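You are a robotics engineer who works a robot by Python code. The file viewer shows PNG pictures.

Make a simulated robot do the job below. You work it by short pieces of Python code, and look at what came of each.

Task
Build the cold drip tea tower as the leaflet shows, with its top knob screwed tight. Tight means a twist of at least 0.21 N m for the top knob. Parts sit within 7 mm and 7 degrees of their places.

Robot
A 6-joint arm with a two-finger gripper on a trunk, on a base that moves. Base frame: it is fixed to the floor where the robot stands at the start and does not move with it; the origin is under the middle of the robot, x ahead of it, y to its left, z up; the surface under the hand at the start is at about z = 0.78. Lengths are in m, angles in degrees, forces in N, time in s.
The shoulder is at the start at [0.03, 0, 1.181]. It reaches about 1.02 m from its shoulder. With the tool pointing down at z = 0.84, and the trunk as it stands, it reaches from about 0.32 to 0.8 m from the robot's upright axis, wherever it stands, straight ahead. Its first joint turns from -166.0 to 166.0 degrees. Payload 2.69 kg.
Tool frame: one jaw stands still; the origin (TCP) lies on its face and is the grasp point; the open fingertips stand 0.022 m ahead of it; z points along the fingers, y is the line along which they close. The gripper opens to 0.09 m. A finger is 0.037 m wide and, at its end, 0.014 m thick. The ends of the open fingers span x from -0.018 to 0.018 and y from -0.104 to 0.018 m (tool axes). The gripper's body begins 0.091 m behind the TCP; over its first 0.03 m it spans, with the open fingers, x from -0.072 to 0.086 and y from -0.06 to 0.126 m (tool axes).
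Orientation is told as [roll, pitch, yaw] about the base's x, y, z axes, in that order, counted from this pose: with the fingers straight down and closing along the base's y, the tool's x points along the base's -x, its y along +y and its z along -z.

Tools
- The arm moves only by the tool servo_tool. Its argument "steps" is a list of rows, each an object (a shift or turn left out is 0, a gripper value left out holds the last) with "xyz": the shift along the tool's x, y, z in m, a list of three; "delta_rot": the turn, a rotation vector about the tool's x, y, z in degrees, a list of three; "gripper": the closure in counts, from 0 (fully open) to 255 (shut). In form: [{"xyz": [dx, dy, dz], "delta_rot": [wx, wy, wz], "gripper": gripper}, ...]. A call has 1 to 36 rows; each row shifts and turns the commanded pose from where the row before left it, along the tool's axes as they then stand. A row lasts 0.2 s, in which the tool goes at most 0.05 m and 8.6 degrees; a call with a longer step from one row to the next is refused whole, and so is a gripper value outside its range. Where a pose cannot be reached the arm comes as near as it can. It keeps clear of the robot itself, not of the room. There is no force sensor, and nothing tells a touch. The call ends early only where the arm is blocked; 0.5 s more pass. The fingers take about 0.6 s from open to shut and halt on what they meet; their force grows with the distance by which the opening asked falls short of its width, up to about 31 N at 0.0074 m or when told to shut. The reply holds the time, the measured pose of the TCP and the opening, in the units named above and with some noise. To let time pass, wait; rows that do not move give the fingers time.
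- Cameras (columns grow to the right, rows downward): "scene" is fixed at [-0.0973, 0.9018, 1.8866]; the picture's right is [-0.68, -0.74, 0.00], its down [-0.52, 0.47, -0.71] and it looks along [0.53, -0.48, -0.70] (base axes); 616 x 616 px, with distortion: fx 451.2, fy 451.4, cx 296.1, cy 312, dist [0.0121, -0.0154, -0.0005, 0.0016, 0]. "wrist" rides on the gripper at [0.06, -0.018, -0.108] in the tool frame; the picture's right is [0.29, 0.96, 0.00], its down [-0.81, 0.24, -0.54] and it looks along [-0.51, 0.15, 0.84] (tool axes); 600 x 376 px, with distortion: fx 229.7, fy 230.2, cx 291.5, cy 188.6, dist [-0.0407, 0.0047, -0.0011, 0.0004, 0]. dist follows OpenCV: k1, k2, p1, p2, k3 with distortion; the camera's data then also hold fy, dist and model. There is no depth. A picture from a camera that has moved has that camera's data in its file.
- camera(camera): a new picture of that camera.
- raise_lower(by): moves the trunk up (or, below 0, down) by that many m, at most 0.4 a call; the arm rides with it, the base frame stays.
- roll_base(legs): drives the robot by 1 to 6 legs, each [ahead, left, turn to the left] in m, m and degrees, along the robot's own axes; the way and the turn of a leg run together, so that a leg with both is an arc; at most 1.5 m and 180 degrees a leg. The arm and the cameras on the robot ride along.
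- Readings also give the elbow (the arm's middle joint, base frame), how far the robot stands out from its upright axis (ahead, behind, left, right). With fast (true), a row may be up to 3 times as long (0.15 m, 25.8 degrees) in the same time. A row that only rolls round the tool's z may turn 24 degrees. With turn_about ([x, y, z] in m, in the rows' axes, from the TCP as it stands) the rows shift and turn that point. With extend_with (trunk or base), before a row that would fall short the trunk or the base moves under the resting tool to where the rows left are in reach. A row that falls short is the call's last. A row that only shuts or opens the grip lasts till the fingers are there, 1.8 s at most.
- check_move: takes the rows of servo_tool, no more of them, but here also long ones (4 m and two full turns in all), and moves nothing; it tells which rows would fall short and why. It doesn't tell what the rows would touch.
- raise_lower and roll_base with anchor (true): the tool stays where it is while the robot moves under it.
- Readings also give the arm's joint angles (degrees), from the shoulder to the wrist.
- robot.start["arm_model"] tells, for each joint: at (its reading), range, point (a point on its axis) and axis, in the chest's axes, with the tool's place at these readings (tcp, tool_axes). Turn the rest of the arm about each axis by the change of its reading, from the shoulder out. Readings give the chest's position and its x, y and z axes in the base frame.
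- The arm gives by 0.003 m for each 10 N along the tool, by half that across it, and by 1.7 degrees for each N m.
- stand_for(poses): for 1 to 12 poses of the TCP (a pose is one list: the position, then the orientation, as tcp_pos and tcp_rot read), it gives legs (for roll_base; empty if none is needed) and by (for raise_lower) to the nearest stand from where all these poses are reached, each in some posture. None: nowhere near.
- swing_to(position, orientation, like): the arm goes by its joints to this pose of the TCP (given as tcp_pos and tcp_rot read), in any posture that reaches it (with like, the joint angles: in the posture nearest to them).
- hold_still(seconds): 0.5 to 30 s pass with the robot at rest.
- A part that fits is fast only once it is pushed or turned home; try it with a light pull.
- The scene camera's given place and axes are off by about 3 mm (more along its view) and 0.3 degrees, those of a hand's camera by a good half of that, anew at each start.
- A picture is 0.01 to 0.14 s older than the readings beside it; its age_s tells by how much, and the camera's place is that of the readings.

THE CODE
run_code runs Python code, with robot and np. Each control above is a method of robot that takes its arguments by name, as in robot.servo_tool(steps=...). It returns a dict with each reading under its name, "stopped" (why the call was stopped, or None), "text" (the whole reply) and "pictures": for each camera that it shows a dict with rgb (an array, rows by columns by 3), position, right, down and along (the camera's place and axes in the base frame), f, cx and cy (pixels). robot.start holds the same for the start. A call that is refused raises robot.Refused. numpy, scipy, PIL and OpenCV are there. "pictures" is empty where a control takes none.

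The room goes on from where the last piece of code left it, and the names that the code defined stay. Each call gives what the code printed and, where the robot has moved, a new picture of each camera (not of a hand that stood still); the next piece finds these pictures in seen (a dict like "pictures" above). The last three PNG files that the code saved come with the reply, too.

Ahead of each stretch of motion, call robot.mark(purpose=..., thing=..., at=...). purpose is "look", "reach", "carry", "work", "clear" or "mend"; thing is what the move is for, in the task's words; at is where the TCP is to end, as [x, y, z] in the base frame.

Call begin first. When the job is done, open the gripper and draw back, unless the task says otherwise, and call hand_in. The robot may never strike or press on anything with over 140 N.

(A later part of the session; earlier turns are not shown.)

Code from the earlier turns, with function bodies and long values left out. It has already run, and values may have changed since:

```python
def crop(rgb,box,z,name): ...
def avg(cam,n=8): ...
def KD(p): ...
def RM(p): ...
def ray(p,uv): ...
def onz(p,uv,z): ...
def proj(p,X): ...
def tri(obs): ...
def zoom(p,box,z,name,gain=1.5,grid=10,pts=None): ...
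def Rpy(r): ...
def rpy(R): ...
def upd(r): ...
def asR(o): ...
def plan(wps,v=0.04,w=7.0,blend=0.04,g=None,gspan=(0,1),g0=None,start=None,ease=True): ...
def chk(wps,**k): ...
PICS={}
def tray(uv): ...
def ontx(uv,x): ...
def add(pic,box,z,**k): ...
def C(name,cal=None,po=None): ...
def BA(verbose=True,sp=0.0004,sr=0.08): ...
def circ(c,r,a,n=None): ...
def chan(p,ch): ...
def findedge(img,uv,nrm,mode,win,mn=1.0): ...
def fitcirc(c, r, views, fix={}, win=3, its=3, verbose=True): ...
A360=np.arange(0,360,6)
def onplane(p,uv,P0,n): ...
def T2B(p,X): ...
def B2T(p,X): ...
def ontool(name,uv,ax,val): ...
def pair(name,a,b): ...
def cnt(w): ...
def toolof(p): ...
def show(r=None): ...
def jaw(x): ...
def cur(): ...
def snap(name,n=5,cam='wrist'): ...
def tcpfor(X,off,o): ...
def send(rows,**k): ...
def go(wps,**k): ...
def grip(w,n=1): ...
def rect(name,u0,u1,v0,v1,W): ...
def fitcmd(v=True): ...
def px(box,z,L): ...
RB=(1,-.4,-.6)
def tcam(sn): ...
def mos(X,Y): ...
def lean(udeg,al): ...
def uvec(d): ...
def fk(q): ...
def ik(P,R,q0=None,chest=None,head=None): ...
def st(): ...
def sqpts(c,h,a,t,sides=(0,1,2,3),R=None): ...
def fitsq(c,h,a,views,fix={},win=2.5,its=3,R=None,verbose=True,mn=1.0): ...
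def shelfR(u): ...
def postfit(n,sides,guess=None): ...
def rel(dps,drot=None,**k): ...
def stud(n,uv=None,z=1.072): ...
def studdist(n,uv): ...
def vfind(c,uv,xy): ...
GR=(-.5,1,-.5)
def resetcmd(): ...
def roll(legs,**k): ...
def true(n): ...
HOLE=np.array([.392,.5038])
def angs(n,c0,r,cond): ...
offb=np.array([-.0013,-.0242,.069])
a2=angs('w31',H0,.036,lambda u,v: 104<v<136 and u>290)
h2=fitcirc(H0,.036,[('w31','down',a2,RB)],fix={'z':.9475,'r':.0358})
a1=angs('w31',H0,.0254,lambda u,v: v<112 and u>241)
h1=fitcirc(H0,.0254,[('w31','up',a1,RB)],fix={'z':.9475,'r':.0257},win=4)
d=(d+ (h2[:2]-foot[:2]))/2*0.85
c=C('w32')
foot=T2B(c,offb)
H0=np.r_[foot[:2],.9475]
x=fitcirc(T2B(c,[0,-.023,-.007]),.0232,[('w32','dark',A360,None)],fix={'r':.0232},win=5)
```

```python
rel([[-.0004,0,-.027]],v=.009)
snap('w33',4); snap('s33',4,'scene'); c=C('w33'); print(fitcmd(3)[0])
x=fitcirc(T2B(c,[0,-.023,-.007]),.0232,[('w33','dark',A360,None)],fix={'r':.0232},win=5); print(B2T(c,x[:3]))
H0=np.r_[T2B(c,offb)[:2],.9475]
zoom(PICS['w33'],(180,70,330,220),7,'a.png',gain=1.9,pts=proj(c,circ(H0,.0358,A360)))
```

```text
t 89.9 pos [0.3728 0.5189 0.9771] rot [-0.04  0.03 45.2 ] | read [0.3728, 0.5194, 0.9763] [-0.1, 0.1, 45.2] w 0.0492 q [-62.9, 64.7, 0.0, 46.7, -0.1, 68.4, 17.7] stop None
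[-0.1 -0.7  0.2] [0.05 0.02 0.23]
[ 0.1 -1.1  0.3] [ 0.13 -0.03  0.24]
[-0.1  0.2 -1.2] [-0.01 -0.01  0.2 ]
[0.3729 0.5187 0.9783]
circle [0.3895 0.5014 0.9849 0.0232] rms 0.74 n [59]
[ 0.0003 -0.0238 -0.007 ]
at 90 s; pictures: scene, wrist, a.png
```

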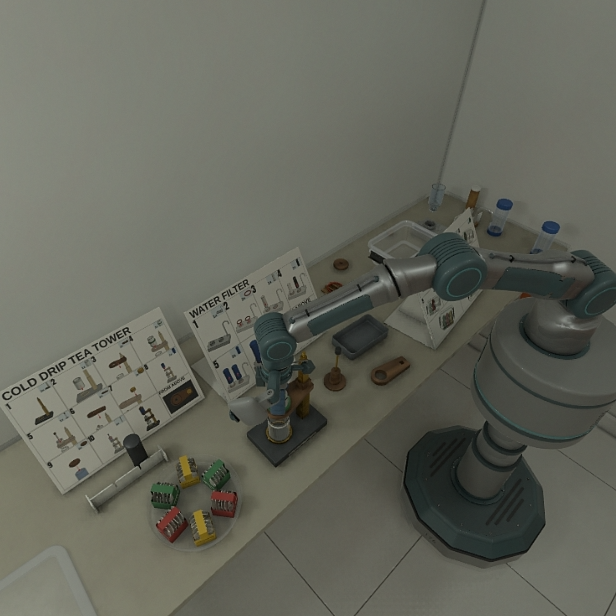

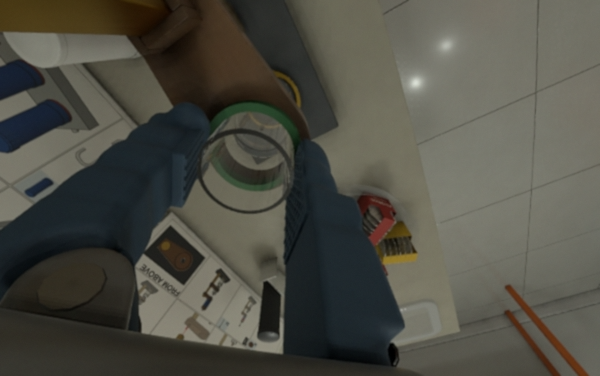

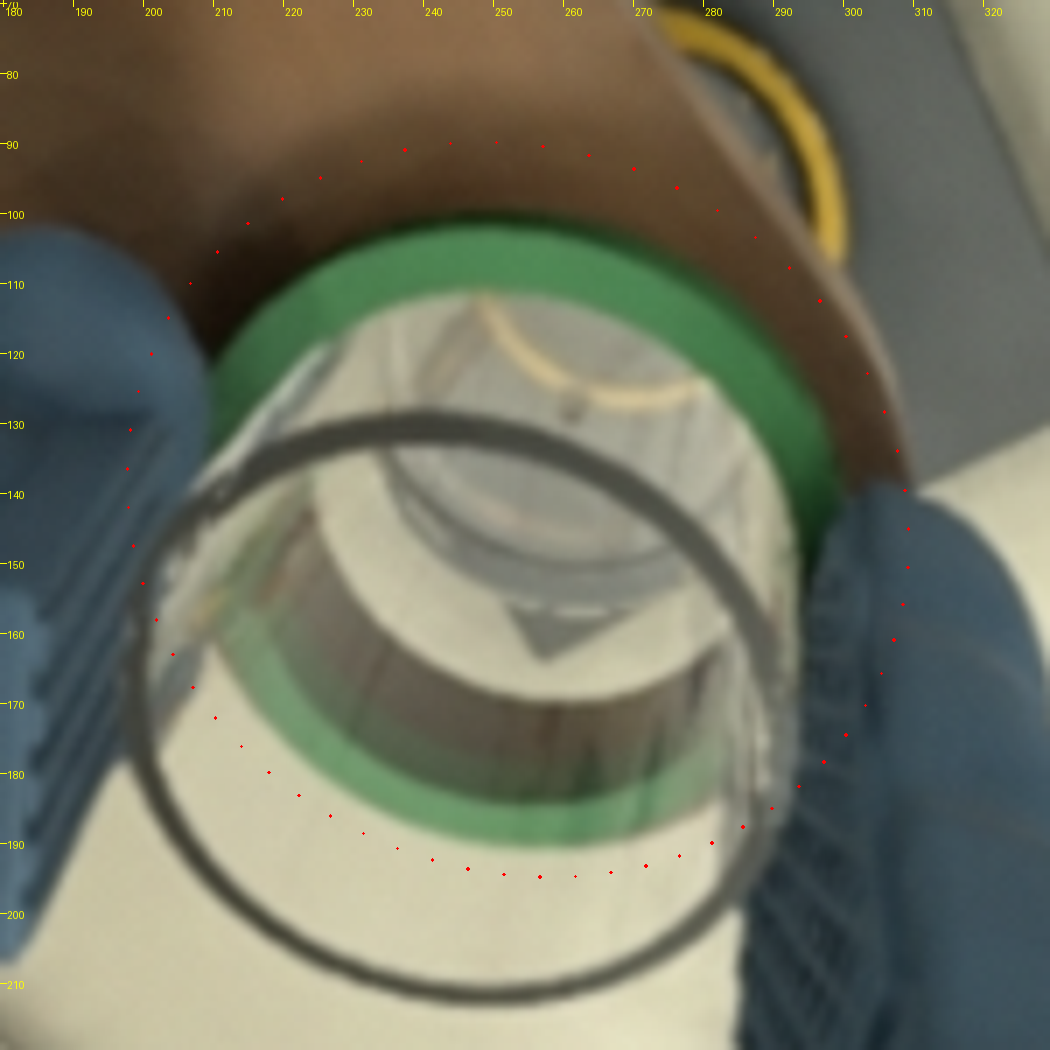

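```python
robot.mark(purpose='clear',thing='tea basket',at=[0.372,0.52,1.12])
grip(0.060)
p,R=cur()
go([(p+R@[0,.002,-.03],R),(p+R@[0,.002,-.13],R)],v=.04,blend=.01)
snap('w34',5); snap('s34',6,'scene'); c=C('w34')
brim=fitcirc([.390,.502,.984],.0232,[('w34','dark',A360,None)],fix={'r':.0232},win=4)
zoom(PICS['w34'],(130,0,340,180),6,'a.png',gain=1.9,pts=proj(c,circ(brim[:3],.0232,A360)))
zoom(PICS['s34'],(240,340,340,450),9,'b.png',gain=1.8,pts=proj(C('s34'),np.r_[circ(brim[:3],.0232,A360)]))
d=fitcirc([.603,-.1115,.783],.021,[(n,'down',A360,None) for n in('w2','w3','w6')])
zoom(PICS['w2'],(380,30,460,85),14,'c.png',gain=1.9,pts=proj(C('w2'),np.r_[circ(d[:3],d[3],A360),circ(np.r_[d[:2],.873],.008,np.arange(0,360,20)),circ(np.r_[d[:2],.858],.008,np.arange(0,360,20))]))
```

```text
t 90.7 pos [0.3734 0.5191 0.9783] rot [ 0.02  0.03 45.19] | read [0.3737, 0.5188, 0.9778] [0.0, 0.1, 45.2] w 0.0599 q [-62.9, 64.7, 0.0, 46.6, 0.0, 68.5, 17.7] stop None
t 92.4 pos [0.3706 0.5212 1.1089] rot [ 0.03  0.07 45.22] | read [0.3702, 0.5217, 1.1083] [0.0, 0.1, 45.2] w 0.0599 q [-63.1, 60.0, 0.0, 36.0, 0.0, 83.8, 17.9] stop None
circle [0.3906 0.5016 0.9866 0.0232] rms 0.17 n [60]
circle [ 0.6021 -0.1103  0.7827  0.0209] rms 0.33 n [58, 52, 22]
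at 92 s; pictures: scene, wrist, a.png, b.png, c.png
```

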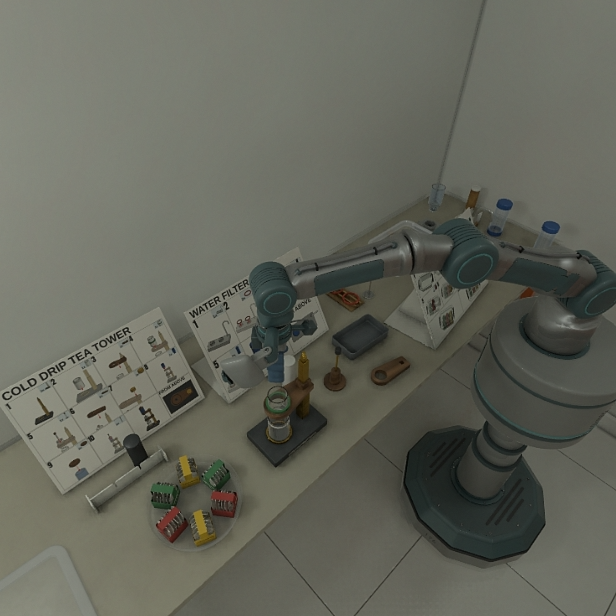

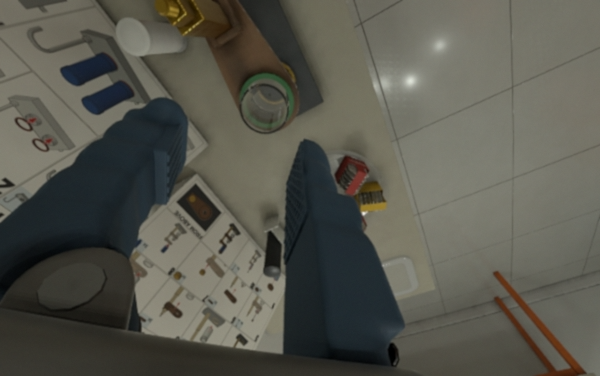

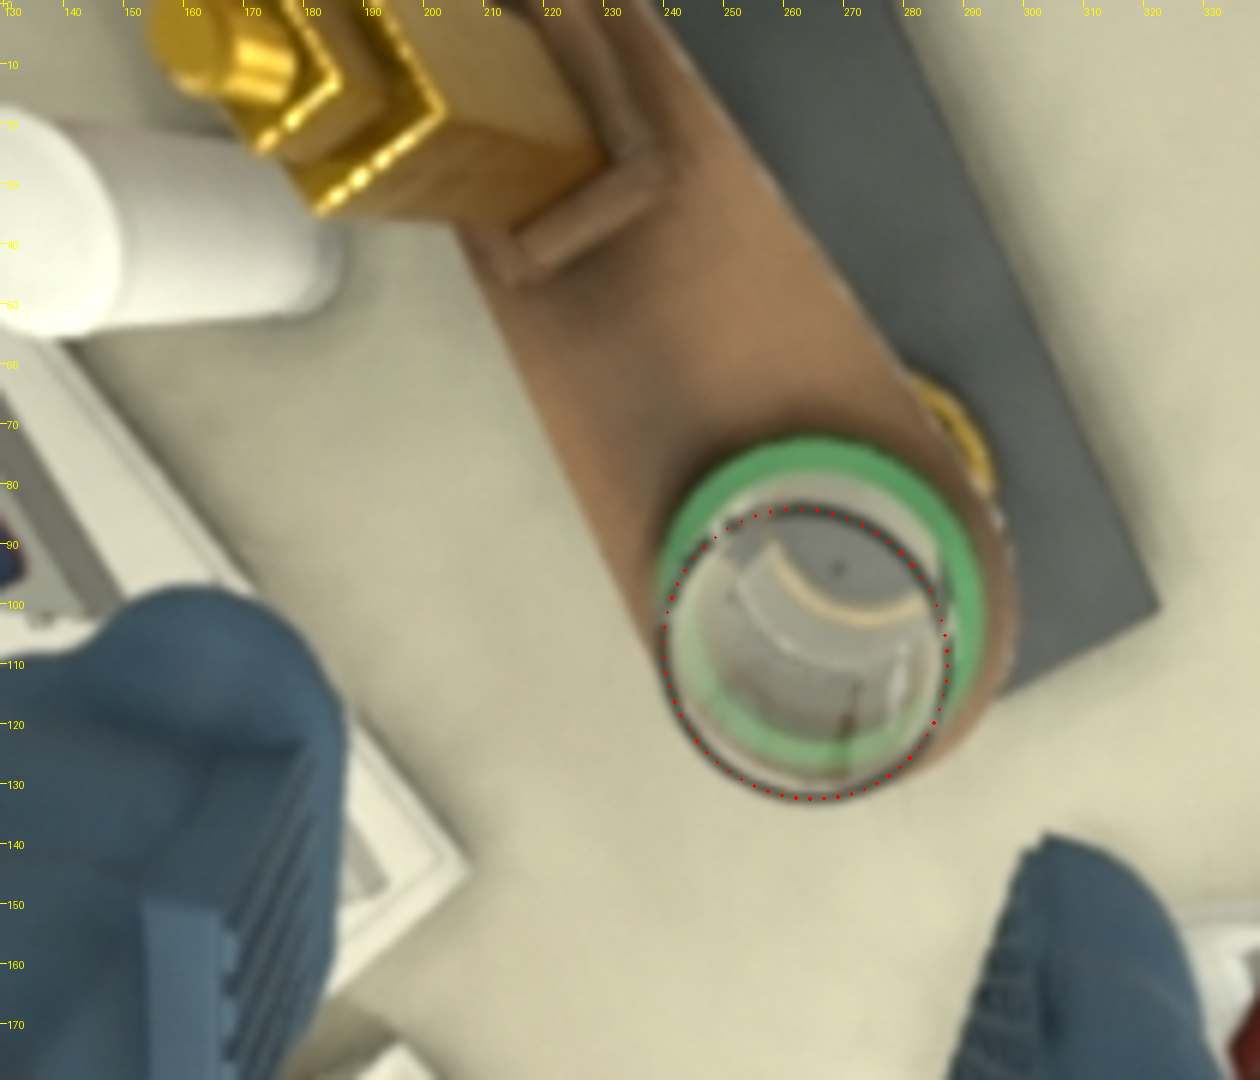

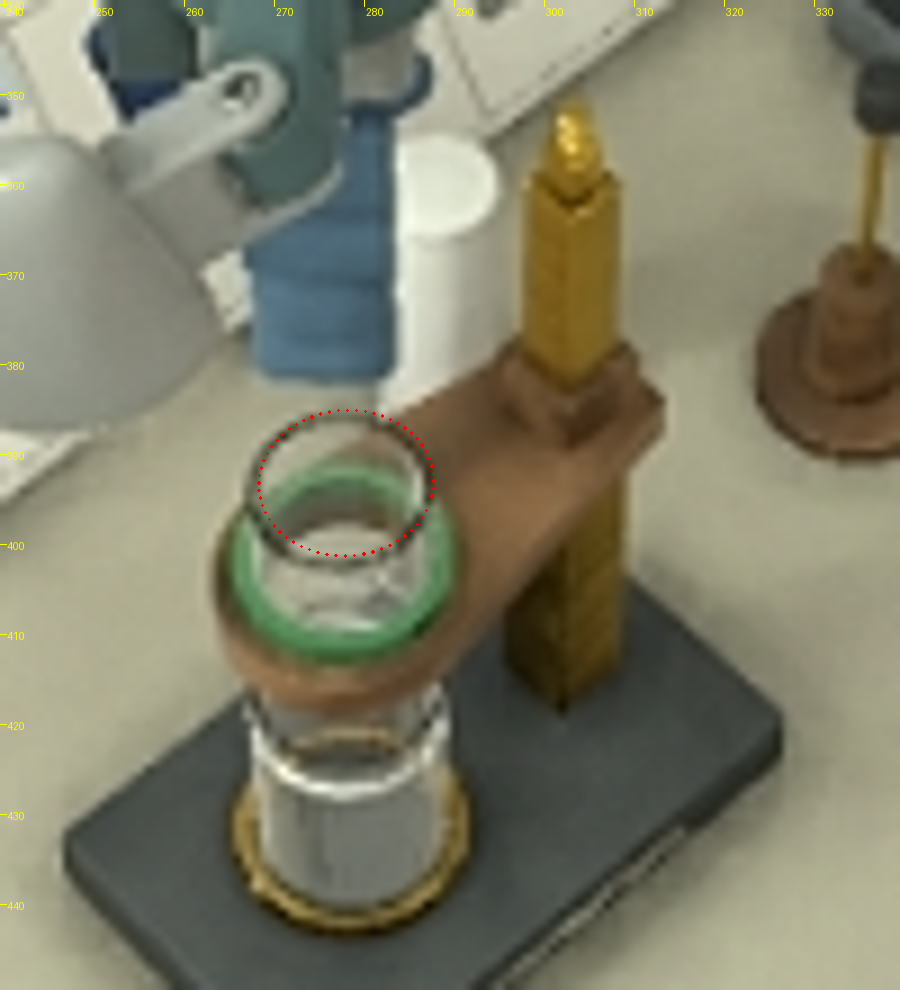

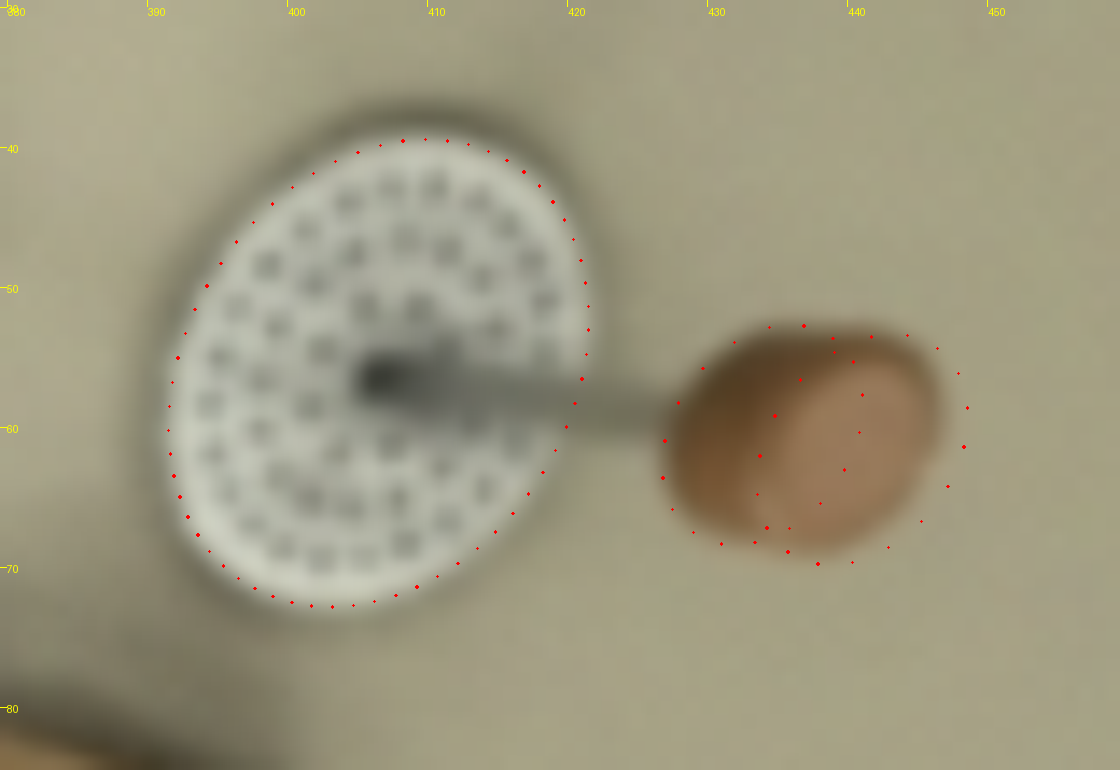

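```python
R45=Rpy([0,0,45])
Gp=np.array([.6021,-.1103,.873])+R45@[0,.0095,0]
robot.mark(purpose='reach',thing='press',at=Gp.tolist())
wp=[([0.42,0.42,1.14],R45),([0.55,0.05,1.11],R45),(Gp+[0,0,.12],R45),(Gp+[0,0,.04],R45)]
chk(wp,v=.046)
go(wp,v=.046,g=cnt(.03),start=st())
snap('w35',5); c=C('w35')
d=fitcirc([.6021,-.1103,.7827],.0209,[('w35','down',A360,None)],fix={'z':.7827})
zoom(PICS['w35'],(220,60,340,190),8,'a.png',gain=2,pts=proj(c,np.r_[circ(d[:3],d[3],A360),circ(np.r_[d[:2],.871],.0075,np.arange(0,360,20)),circ(np.r_[d[:2],.858],.0075,np.arange(0,360,20))]))
```

```text
19 every row is in reach
t 97.3 pos [ 0.5971 -0.1025  0.9115] rot [ 0.01  0.16 45.16] | read [0.5974, -0.1034, 0.9107] [0.1, 0.2, 45.1] w 0.0299 q [-4.8, 45.8, 0.0, 99.0, -0.2, 35.0, -40.3] stop None
circle [ 0.6027 -0.1096  0.7827  0.0211] rms 0.28 n [57]
at 97 s; pictures: scene, wrist, a.png
```

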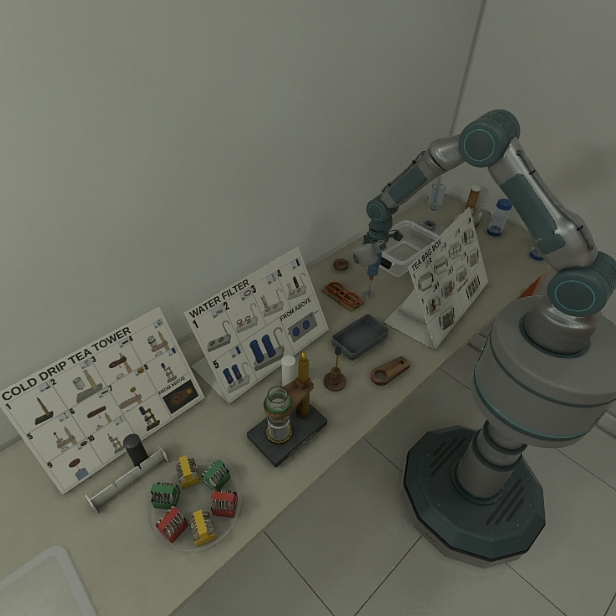

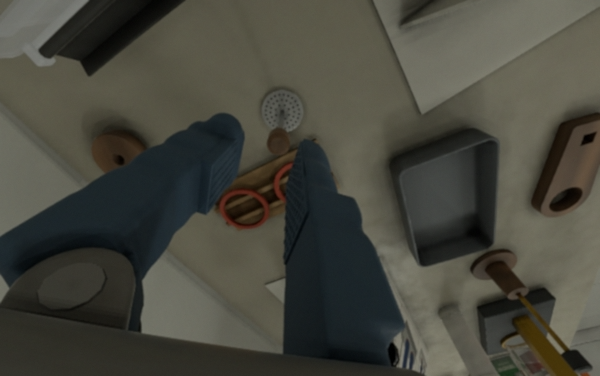

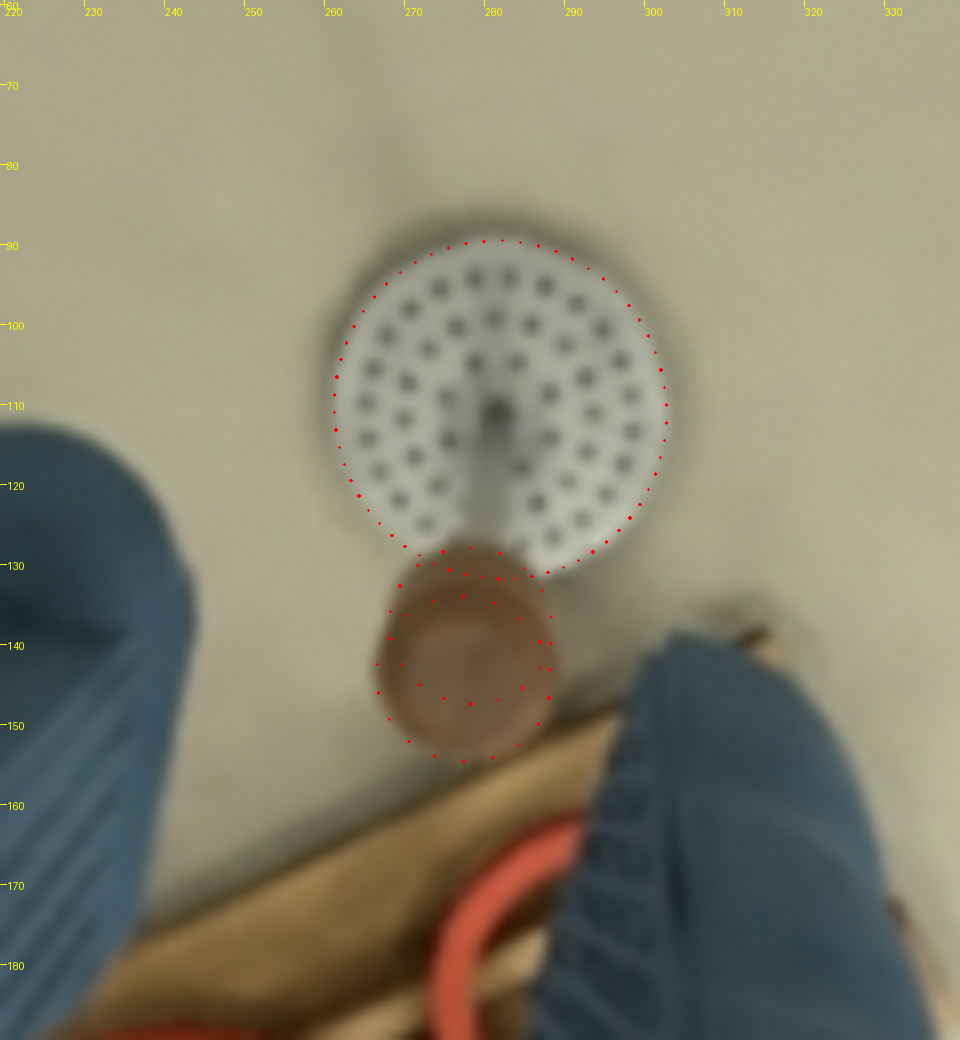

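```python
kt=B2T(c,np.r_[d[:2],.871]); print(kt)
dl=kt-np.array([0,-.008,.001]); print(dl)
rel([c['tR']@(dl*[1,1,.4]),c['tR']@dl],v=.014,blend=.004)
snap('w36',3); c=C('w36')
d2=fitcirc(d[:3],.0211,[('w36','down',np.arange(120,330,6),None)],fix={'r':.0211,'z':.7827},win=4); print(B2T(c,d2[:3]),B2T(c,np.r_[d2[:2],.871]))
zoom(PICS['w36'],(220,80,340,210),8,'a.png',gain=2,pts=proj(c,np.r_[circ(np.r_[d2[:2],.871],.008,np.arange(0,360,20)),circ(np.r_[d2[:2],.857],.008,np.arange(0,360,20))]))
```

```text
[ 0.0014 -0.0097  0.0414]
[ 0.0014 -0.0017  0.0404]
t 98.8 pos [ 0.5966 -0.1058  0.8714] rot [ 0.05  0.17 45.15] | read [0.5968, -0.1055, 0.8708] [0.1, 0.2, 45.1] w 0.0299 q [-4.5, 50.1, 0.0, 98.5, -0.2, 31.4, -40.6] stop None
circle [ 0.6029 -0.1111  0.7827  0.0211] rms 0.21 n [35]
[-0.0012 -0.0082  0.0894] [-0.001  -0.0082  0.0011]
at 99 s; pictures: scene, wrist, a.png
```

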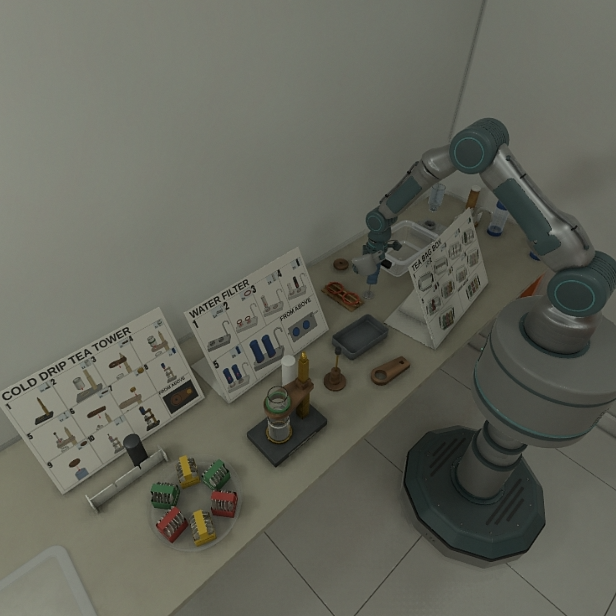

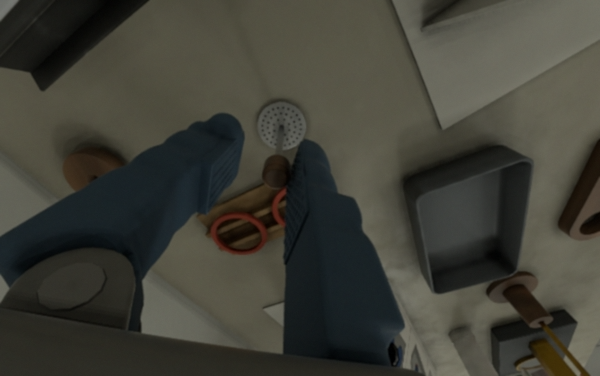

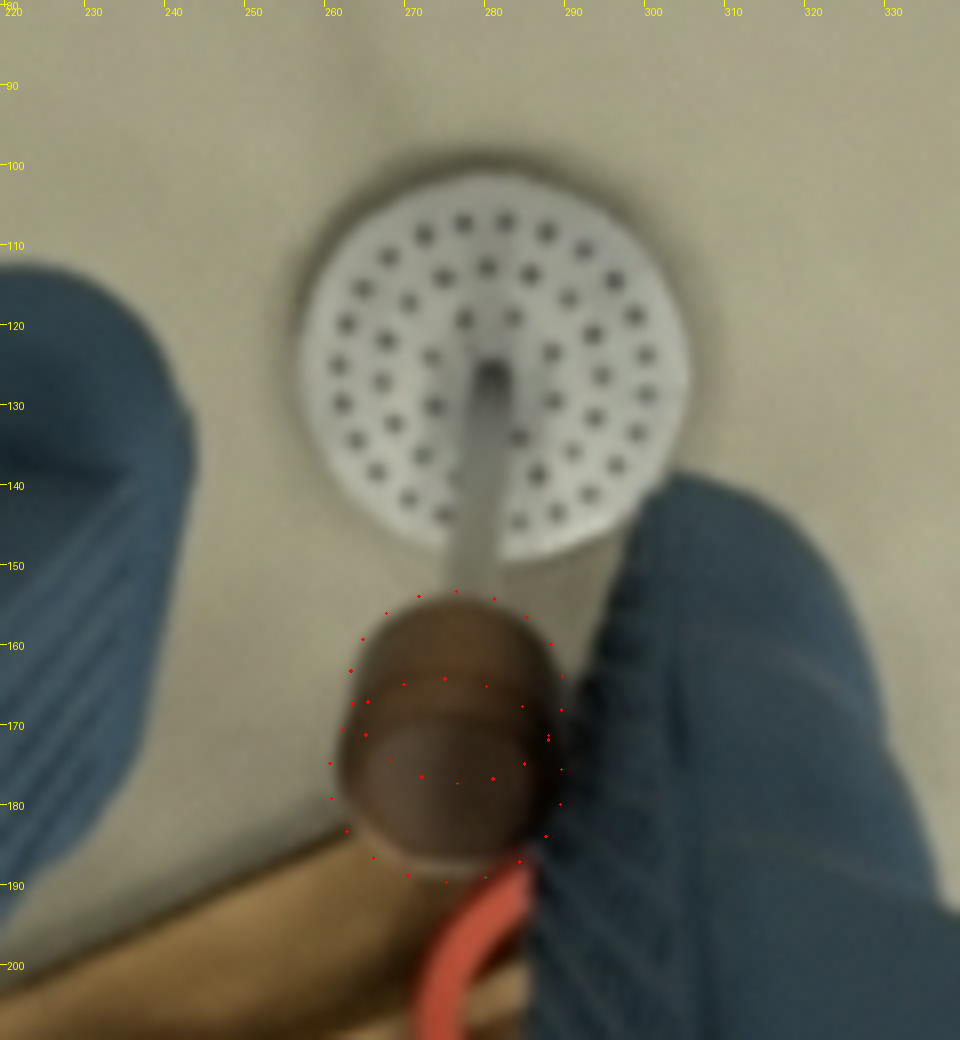

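```python
send([{'xyz':[-.0005,-.0015,0]}]); grip(0)
robot.mark(purpose='carry',thing='press',at=[0.386,0.507,1.008])
p,R=cur(); go([(p+[0,0,.06],R)],v=.022)
snap('w37',5); c=C('w37')
d3=fitcirc(T2B(c,[-.0005,-.0062,.089]),.0211,[('w37','down',np.arange(120,330,6),None)],fix={'r':.0211,'z':c['tp'][2]-.089},win=4); OFFP=B2T(c,d3[:3]); print(OFFP)
zoom(PICS['w37'],(220,80,340,210),8,'a.png',gain=2,pts=proj(c,circ(d3[:3],d3[3],A360)))
```

```text
t 100.1 pos [ 0.599  -0.1077  0.8718] rot [ 0.15 -0.36 45.2 ] | read [0.5996, -0.1077, 0.8714] [0.2, -0.3, 45.2] w 0.0146 q [-4.2, 50.1, 0.0, 98.4, 0.5, 31.1, -41.5] stop None
t 101.5 pos [ 0.5995 -0.1076  0.9333] rot [ 0.02  0.13 45.18] | read [0.5993, -0.1083, 0.9319] [0.0, 0.2, 45.2] w 0.0146 q [-4.3, 43.8, 0.0, 98.9, -0.1, 37.2, -40.9] stop None
circle [ 0.6051 -0.1126  0.8457  0.0211] rms 0.32 n [20]
[ 0.0002 -0.0079  0.089 ]
at 101 s; pictures: scene, wrist, a.png
```

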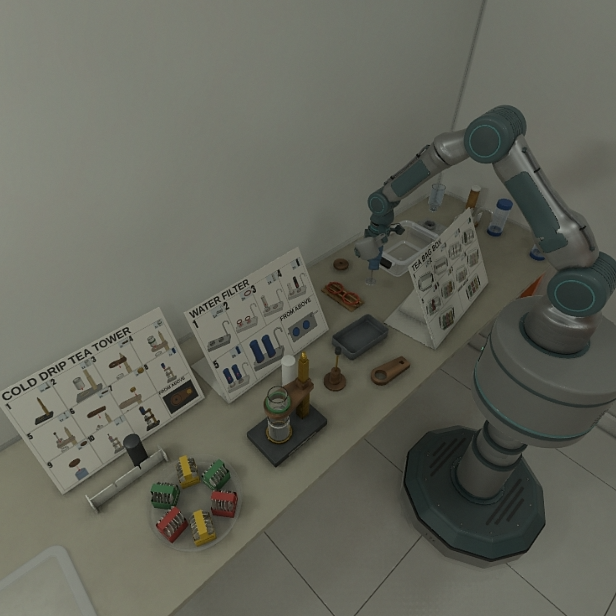

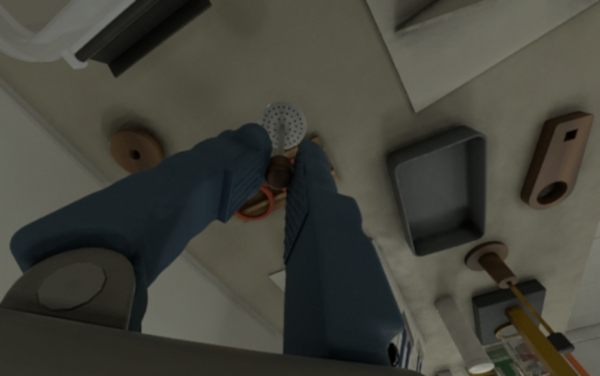

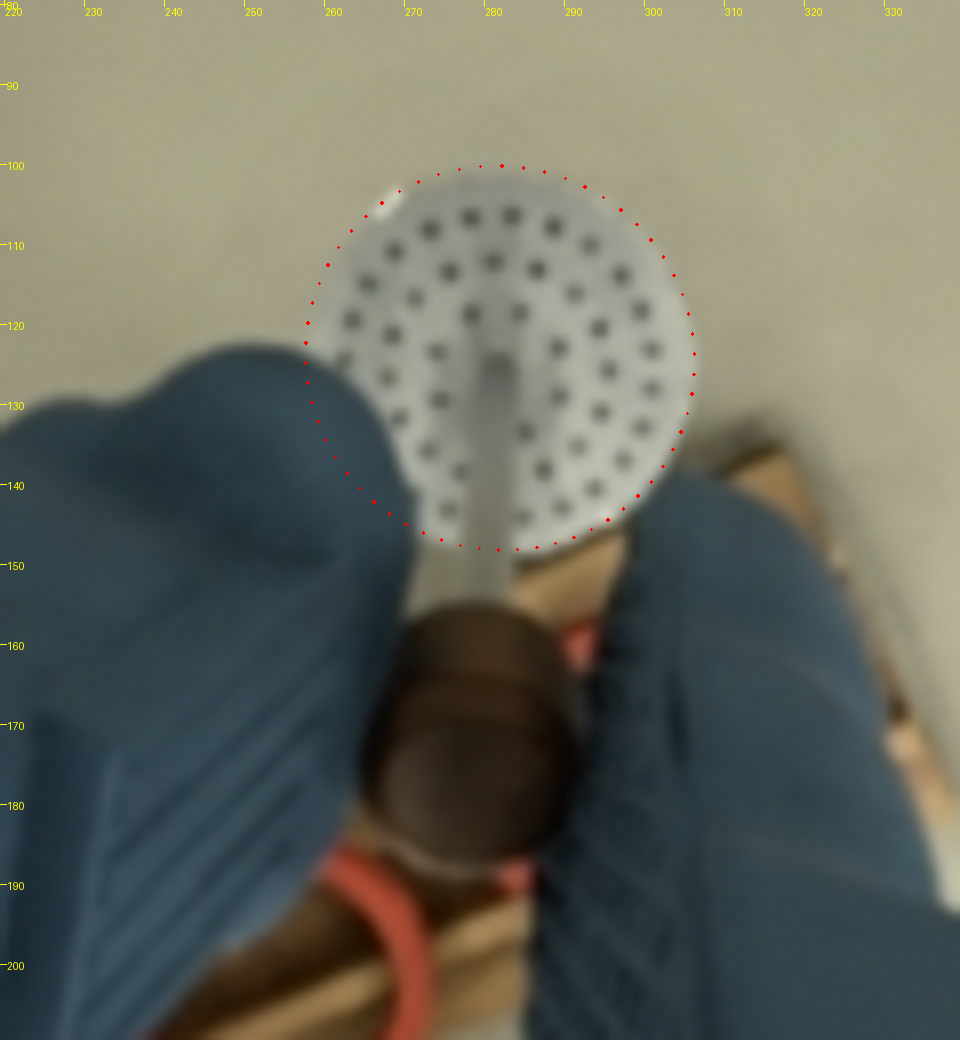

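```python
hov=tcpfor([.391,.502,.999],OFFP,R45); print(hov)
wp=[([0.595,-0.09,1.02],R45),([0.53,0.15,1.14],R45),([0.41,0.41,1.195],R45),([hov[0],hov[1],1.18],R45),(hov,R45)]
chk(wp,v=.045,blend=.03)
go(wp,v=.045,blend=.03,start=st())
snap('w38',5); c=C('w38'); disc=T2B(c,OFFP)
a=angs('w38',brim[:3],.0232,lambda u,v: v<122 or (u>285 and v<137))
b=fitcirc(brim[:3],.0232,[('w38','dark',a,None)],fix={'r':.0232,'z':.9855},win=4); print(disc,(b[:2]-disc[:2])*1e3)
zoom(PICS['w38'],(220,60,340,190),8,'a.png',gain=2,pts=proj(c,np.r_[circ(disc,.0211,A360),circ(b[:3],.0232,A360)]))
```

```text
[0.3856 0.5077 1.088 ]
21 every row is in reach
t 106.8 pos [0.3828 0.5076 1.086 ] rot [-0.08 -0.05 45.16] | read [0.384, 0.5073, 1.0854] [-0.1, 0.0, 45.2] w 0.0146 q [-61.9, 58.3, 0.0, 42.9, -0.2, 78.6, 16.8] stop None
circle [0.39   0.5026 0.9855 0.0232] rms 0.51 n [56]
[0.3872 0.5024 0.9977] [2.7894 0.2763]
at 107 s; pictures: scene, wrist, a.png
```

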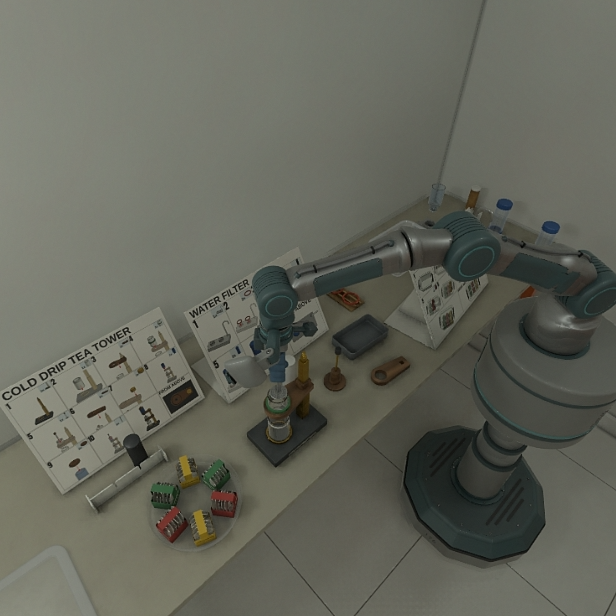

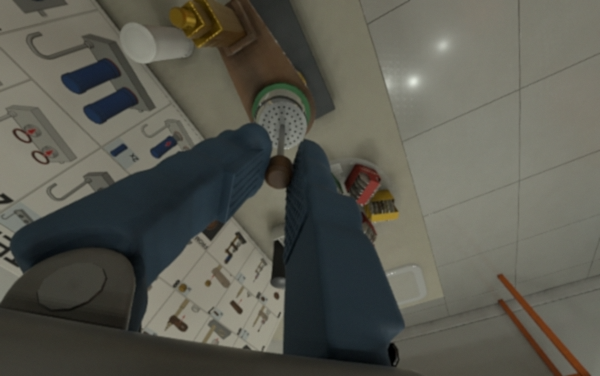

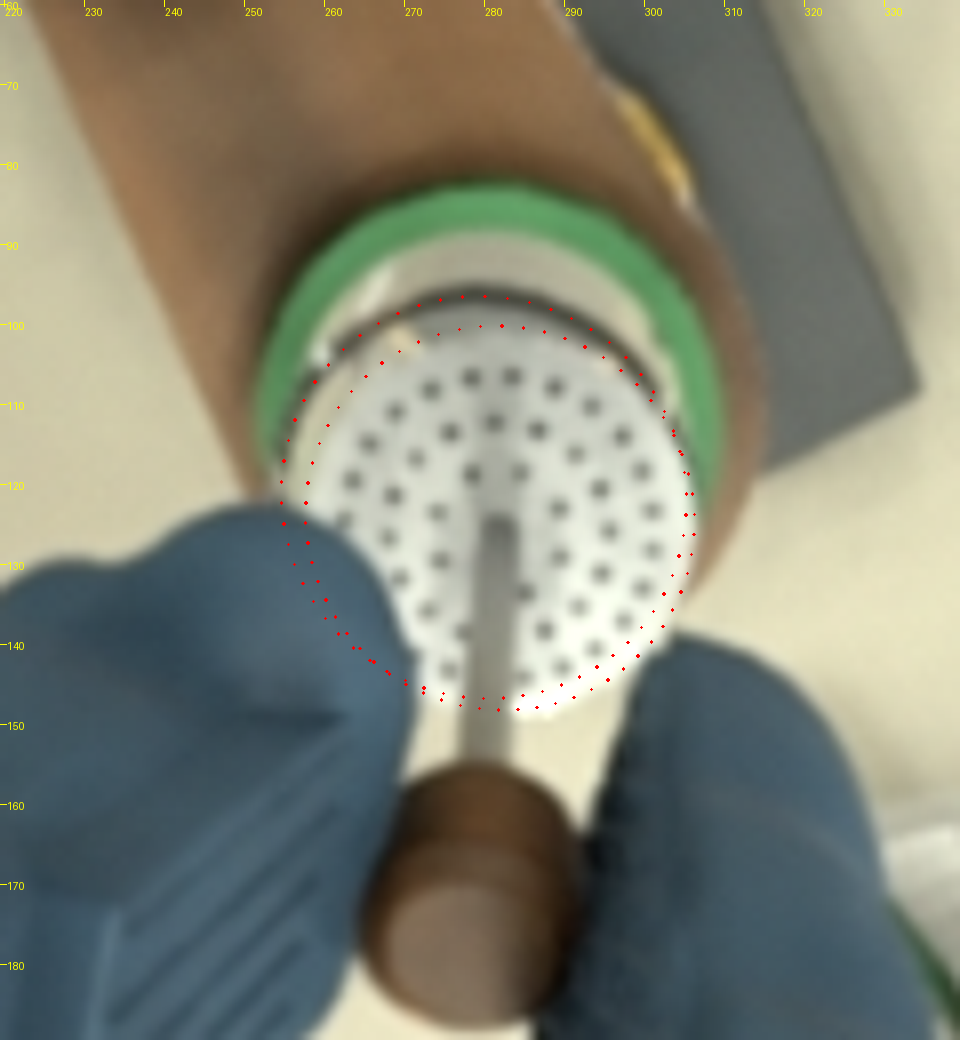

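```python
pc=fitcmd(3)[0]; print(pc-cur()[0])
rel([[.0020,-.0005,-.007]],v=.004)
snap('w39',5); c=C('w39'); disc=T2B(c,OFFP)
a=angs('w39',np.r_[disc[:2],.9855],.0232,lambda u,v: v<120)
b=fitcirc(np.r_[disc[:2],.9855],.0232,[('w39','dark',a,None)],fix={'r':.0232,'z':.9855},win=3); print(disc,(b[:2]-disc[:2])*1e3)
a=angs('w39',np.r_[disc[:2],.9535],.03,lambda u,v: v<116)
f=fitcirc(np.r_[disc[:2],.9535],.0296,[('w39','down',a,GR)],fix={'z':.9535},win=3); print((f[:2]-disc[:2])*1e3)
zoom(PICS['w39'],(240,75,325,160),12,'a.png',gain=1.8,pts=proj(c,np.r_[circ(b[:3],.0232,A360)]))
```

```text
[ 0.9 -0.5 -0.1] [ 0.36 -0.16  0.17]
[ 1.2 -0.8  1.4] [-0.07  0.08  0.14]
[-1.4 -0.8 -0.5] [-0.02 -0.08  0.15]
[0.0014 0.0008 0.0005]
t 108.1 pos [0.387  0.5076 1.0795] rot [-0.18  0.01 45.22] | read [0.3876, 0.5075, 1.0796] [-0.2, 0.0, 45.2] w 0.0146 q [-61.6, 59.0, 0.0, 42.5, -0.2, 78.4, 16.5] stop None
circle [0.3911 0.5019 0.9855 0.0232] rms 0.26 n [54]
[0.3921 0.5019 0.9905] [-0.9275 -0.0391]
circle [0.3914 0.5016 0.9535 0.0299] rms 0.12 n [62]
[-0.6035 -0.2946]
at 108 s; pictures: scene, wrist, a.png
```

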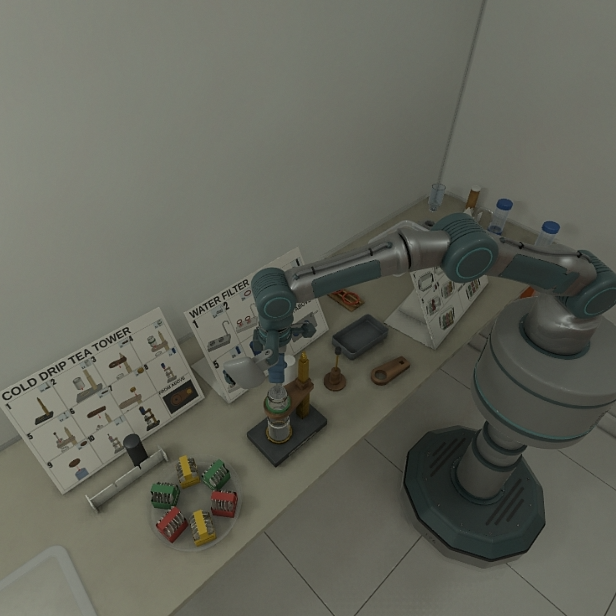

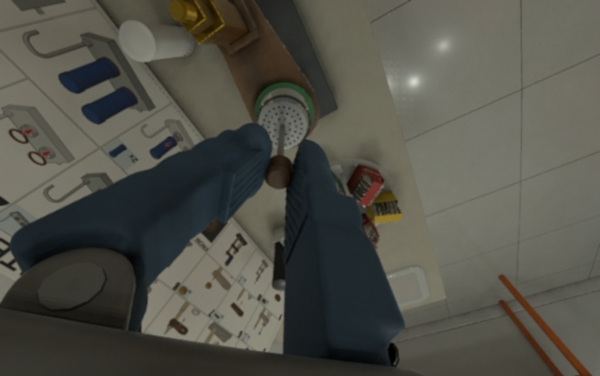

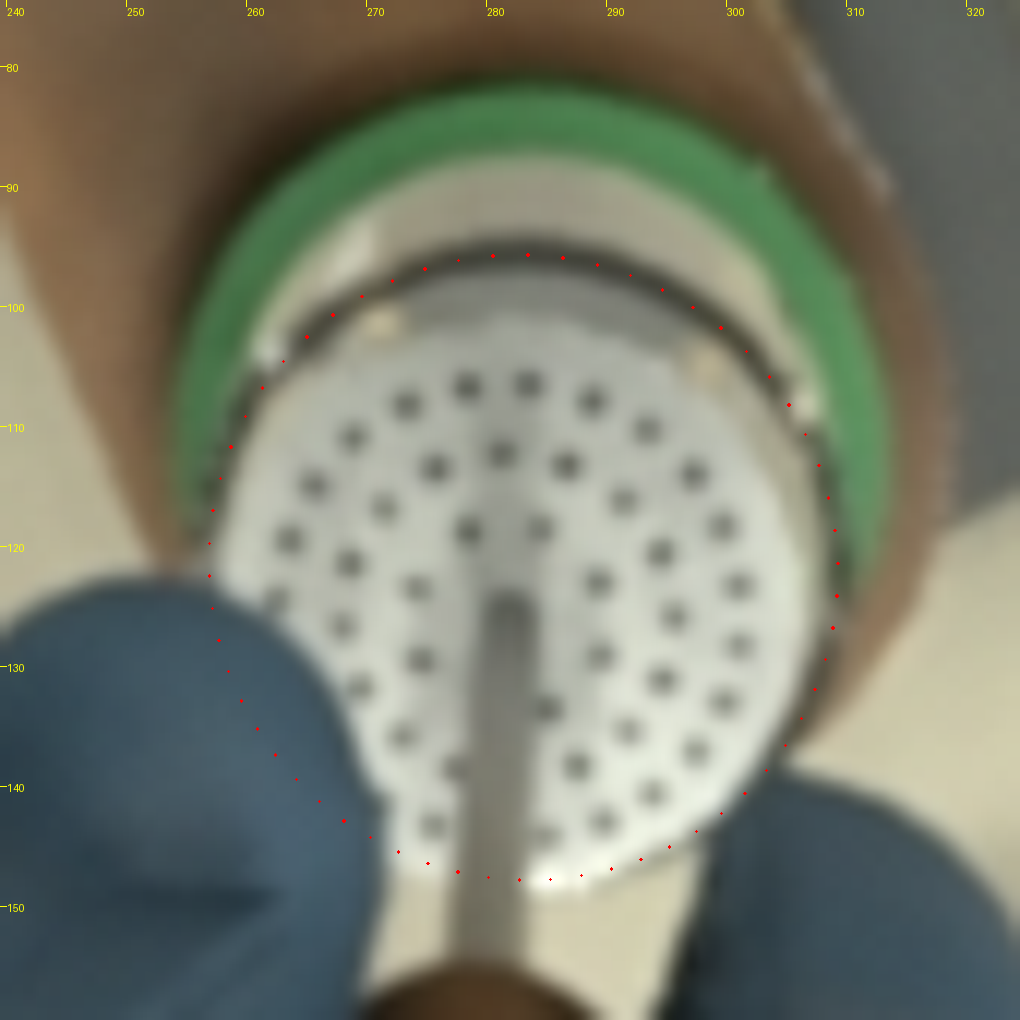

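```python
rel([[-.0011,-.0005,-.001],[-.0011,-.0005,-.022]],v=.006,blend=.001)
snap('w40',4); c=C('w40'); disc=T2B(c,OFFP)
zoom(PICS['w40'],(230,75,330,195),9,'a.png',gain=1.8,pts=proj(c,circ(disc,.0211,A360)))
```

```text
t 109.8 pos [0.3858 0.5076 1.0572] rot [-0.18 -0.02 45.21] | read [0.3862, 0.5074, 1.0572] [-0.2, 0.0, 45.2] w 0.0146 q [-61.8, 59.4, 0.0, 45.2, -0.2, 75.3, 16.6] stop None
at 110 s; pictures: scene, wrist, a.png
```

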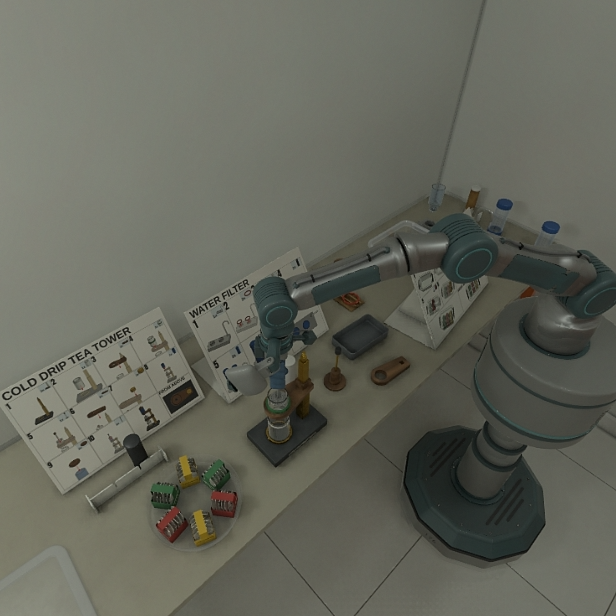

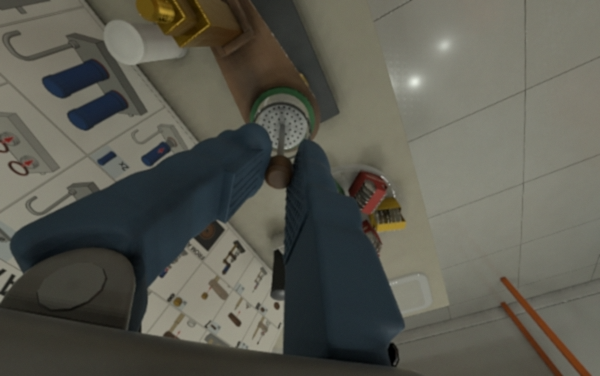

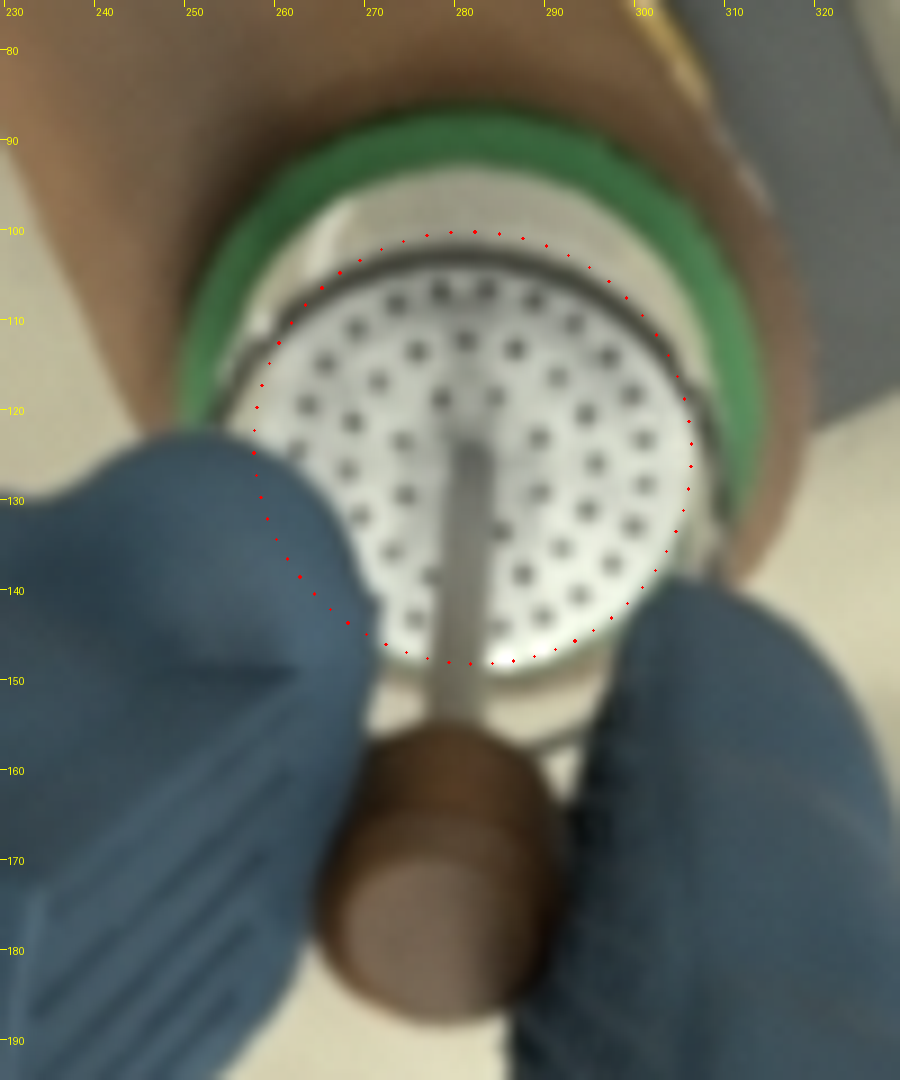

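```python
p,_=cur(); rel([[0,0,1.0105-p[2]]],v=.011)
snap('w41',4); c=C('w41'); disc=T2B(c,OFFP); print(disc, fitcmd(2)[0])
zoom(PICS['w41'],(220,75,340,215),8,'a.png',gain=1.8,pts=proj(c,np.r_[circ(disc,.0211,A360),circ([.391,.502,.9855],.0232,A360)]))
```

```text
t 111.4 pos [0.3852 0.5073 1.0108] rot [-0.16 -0.   45.22] | read [0.3849, 0.5071, 1.0101] [-0.2, 0.0, 45.2] w 0.0146 q [-61.7, 61.4, 0.0, 48.1, -0.2, 70.2, 16.6] stop None
[ 0.6  0.2 -0.3] [-0.11 -0.12  0.2 ]
[ 0.1 -0.3  0. ] [-0.1  -0.09  0.21]
[0.3911 0.5017 0.9226] [0.3851 0.5075 1.0108]
at 111 s; pictures: scene, wrist, a.png
```

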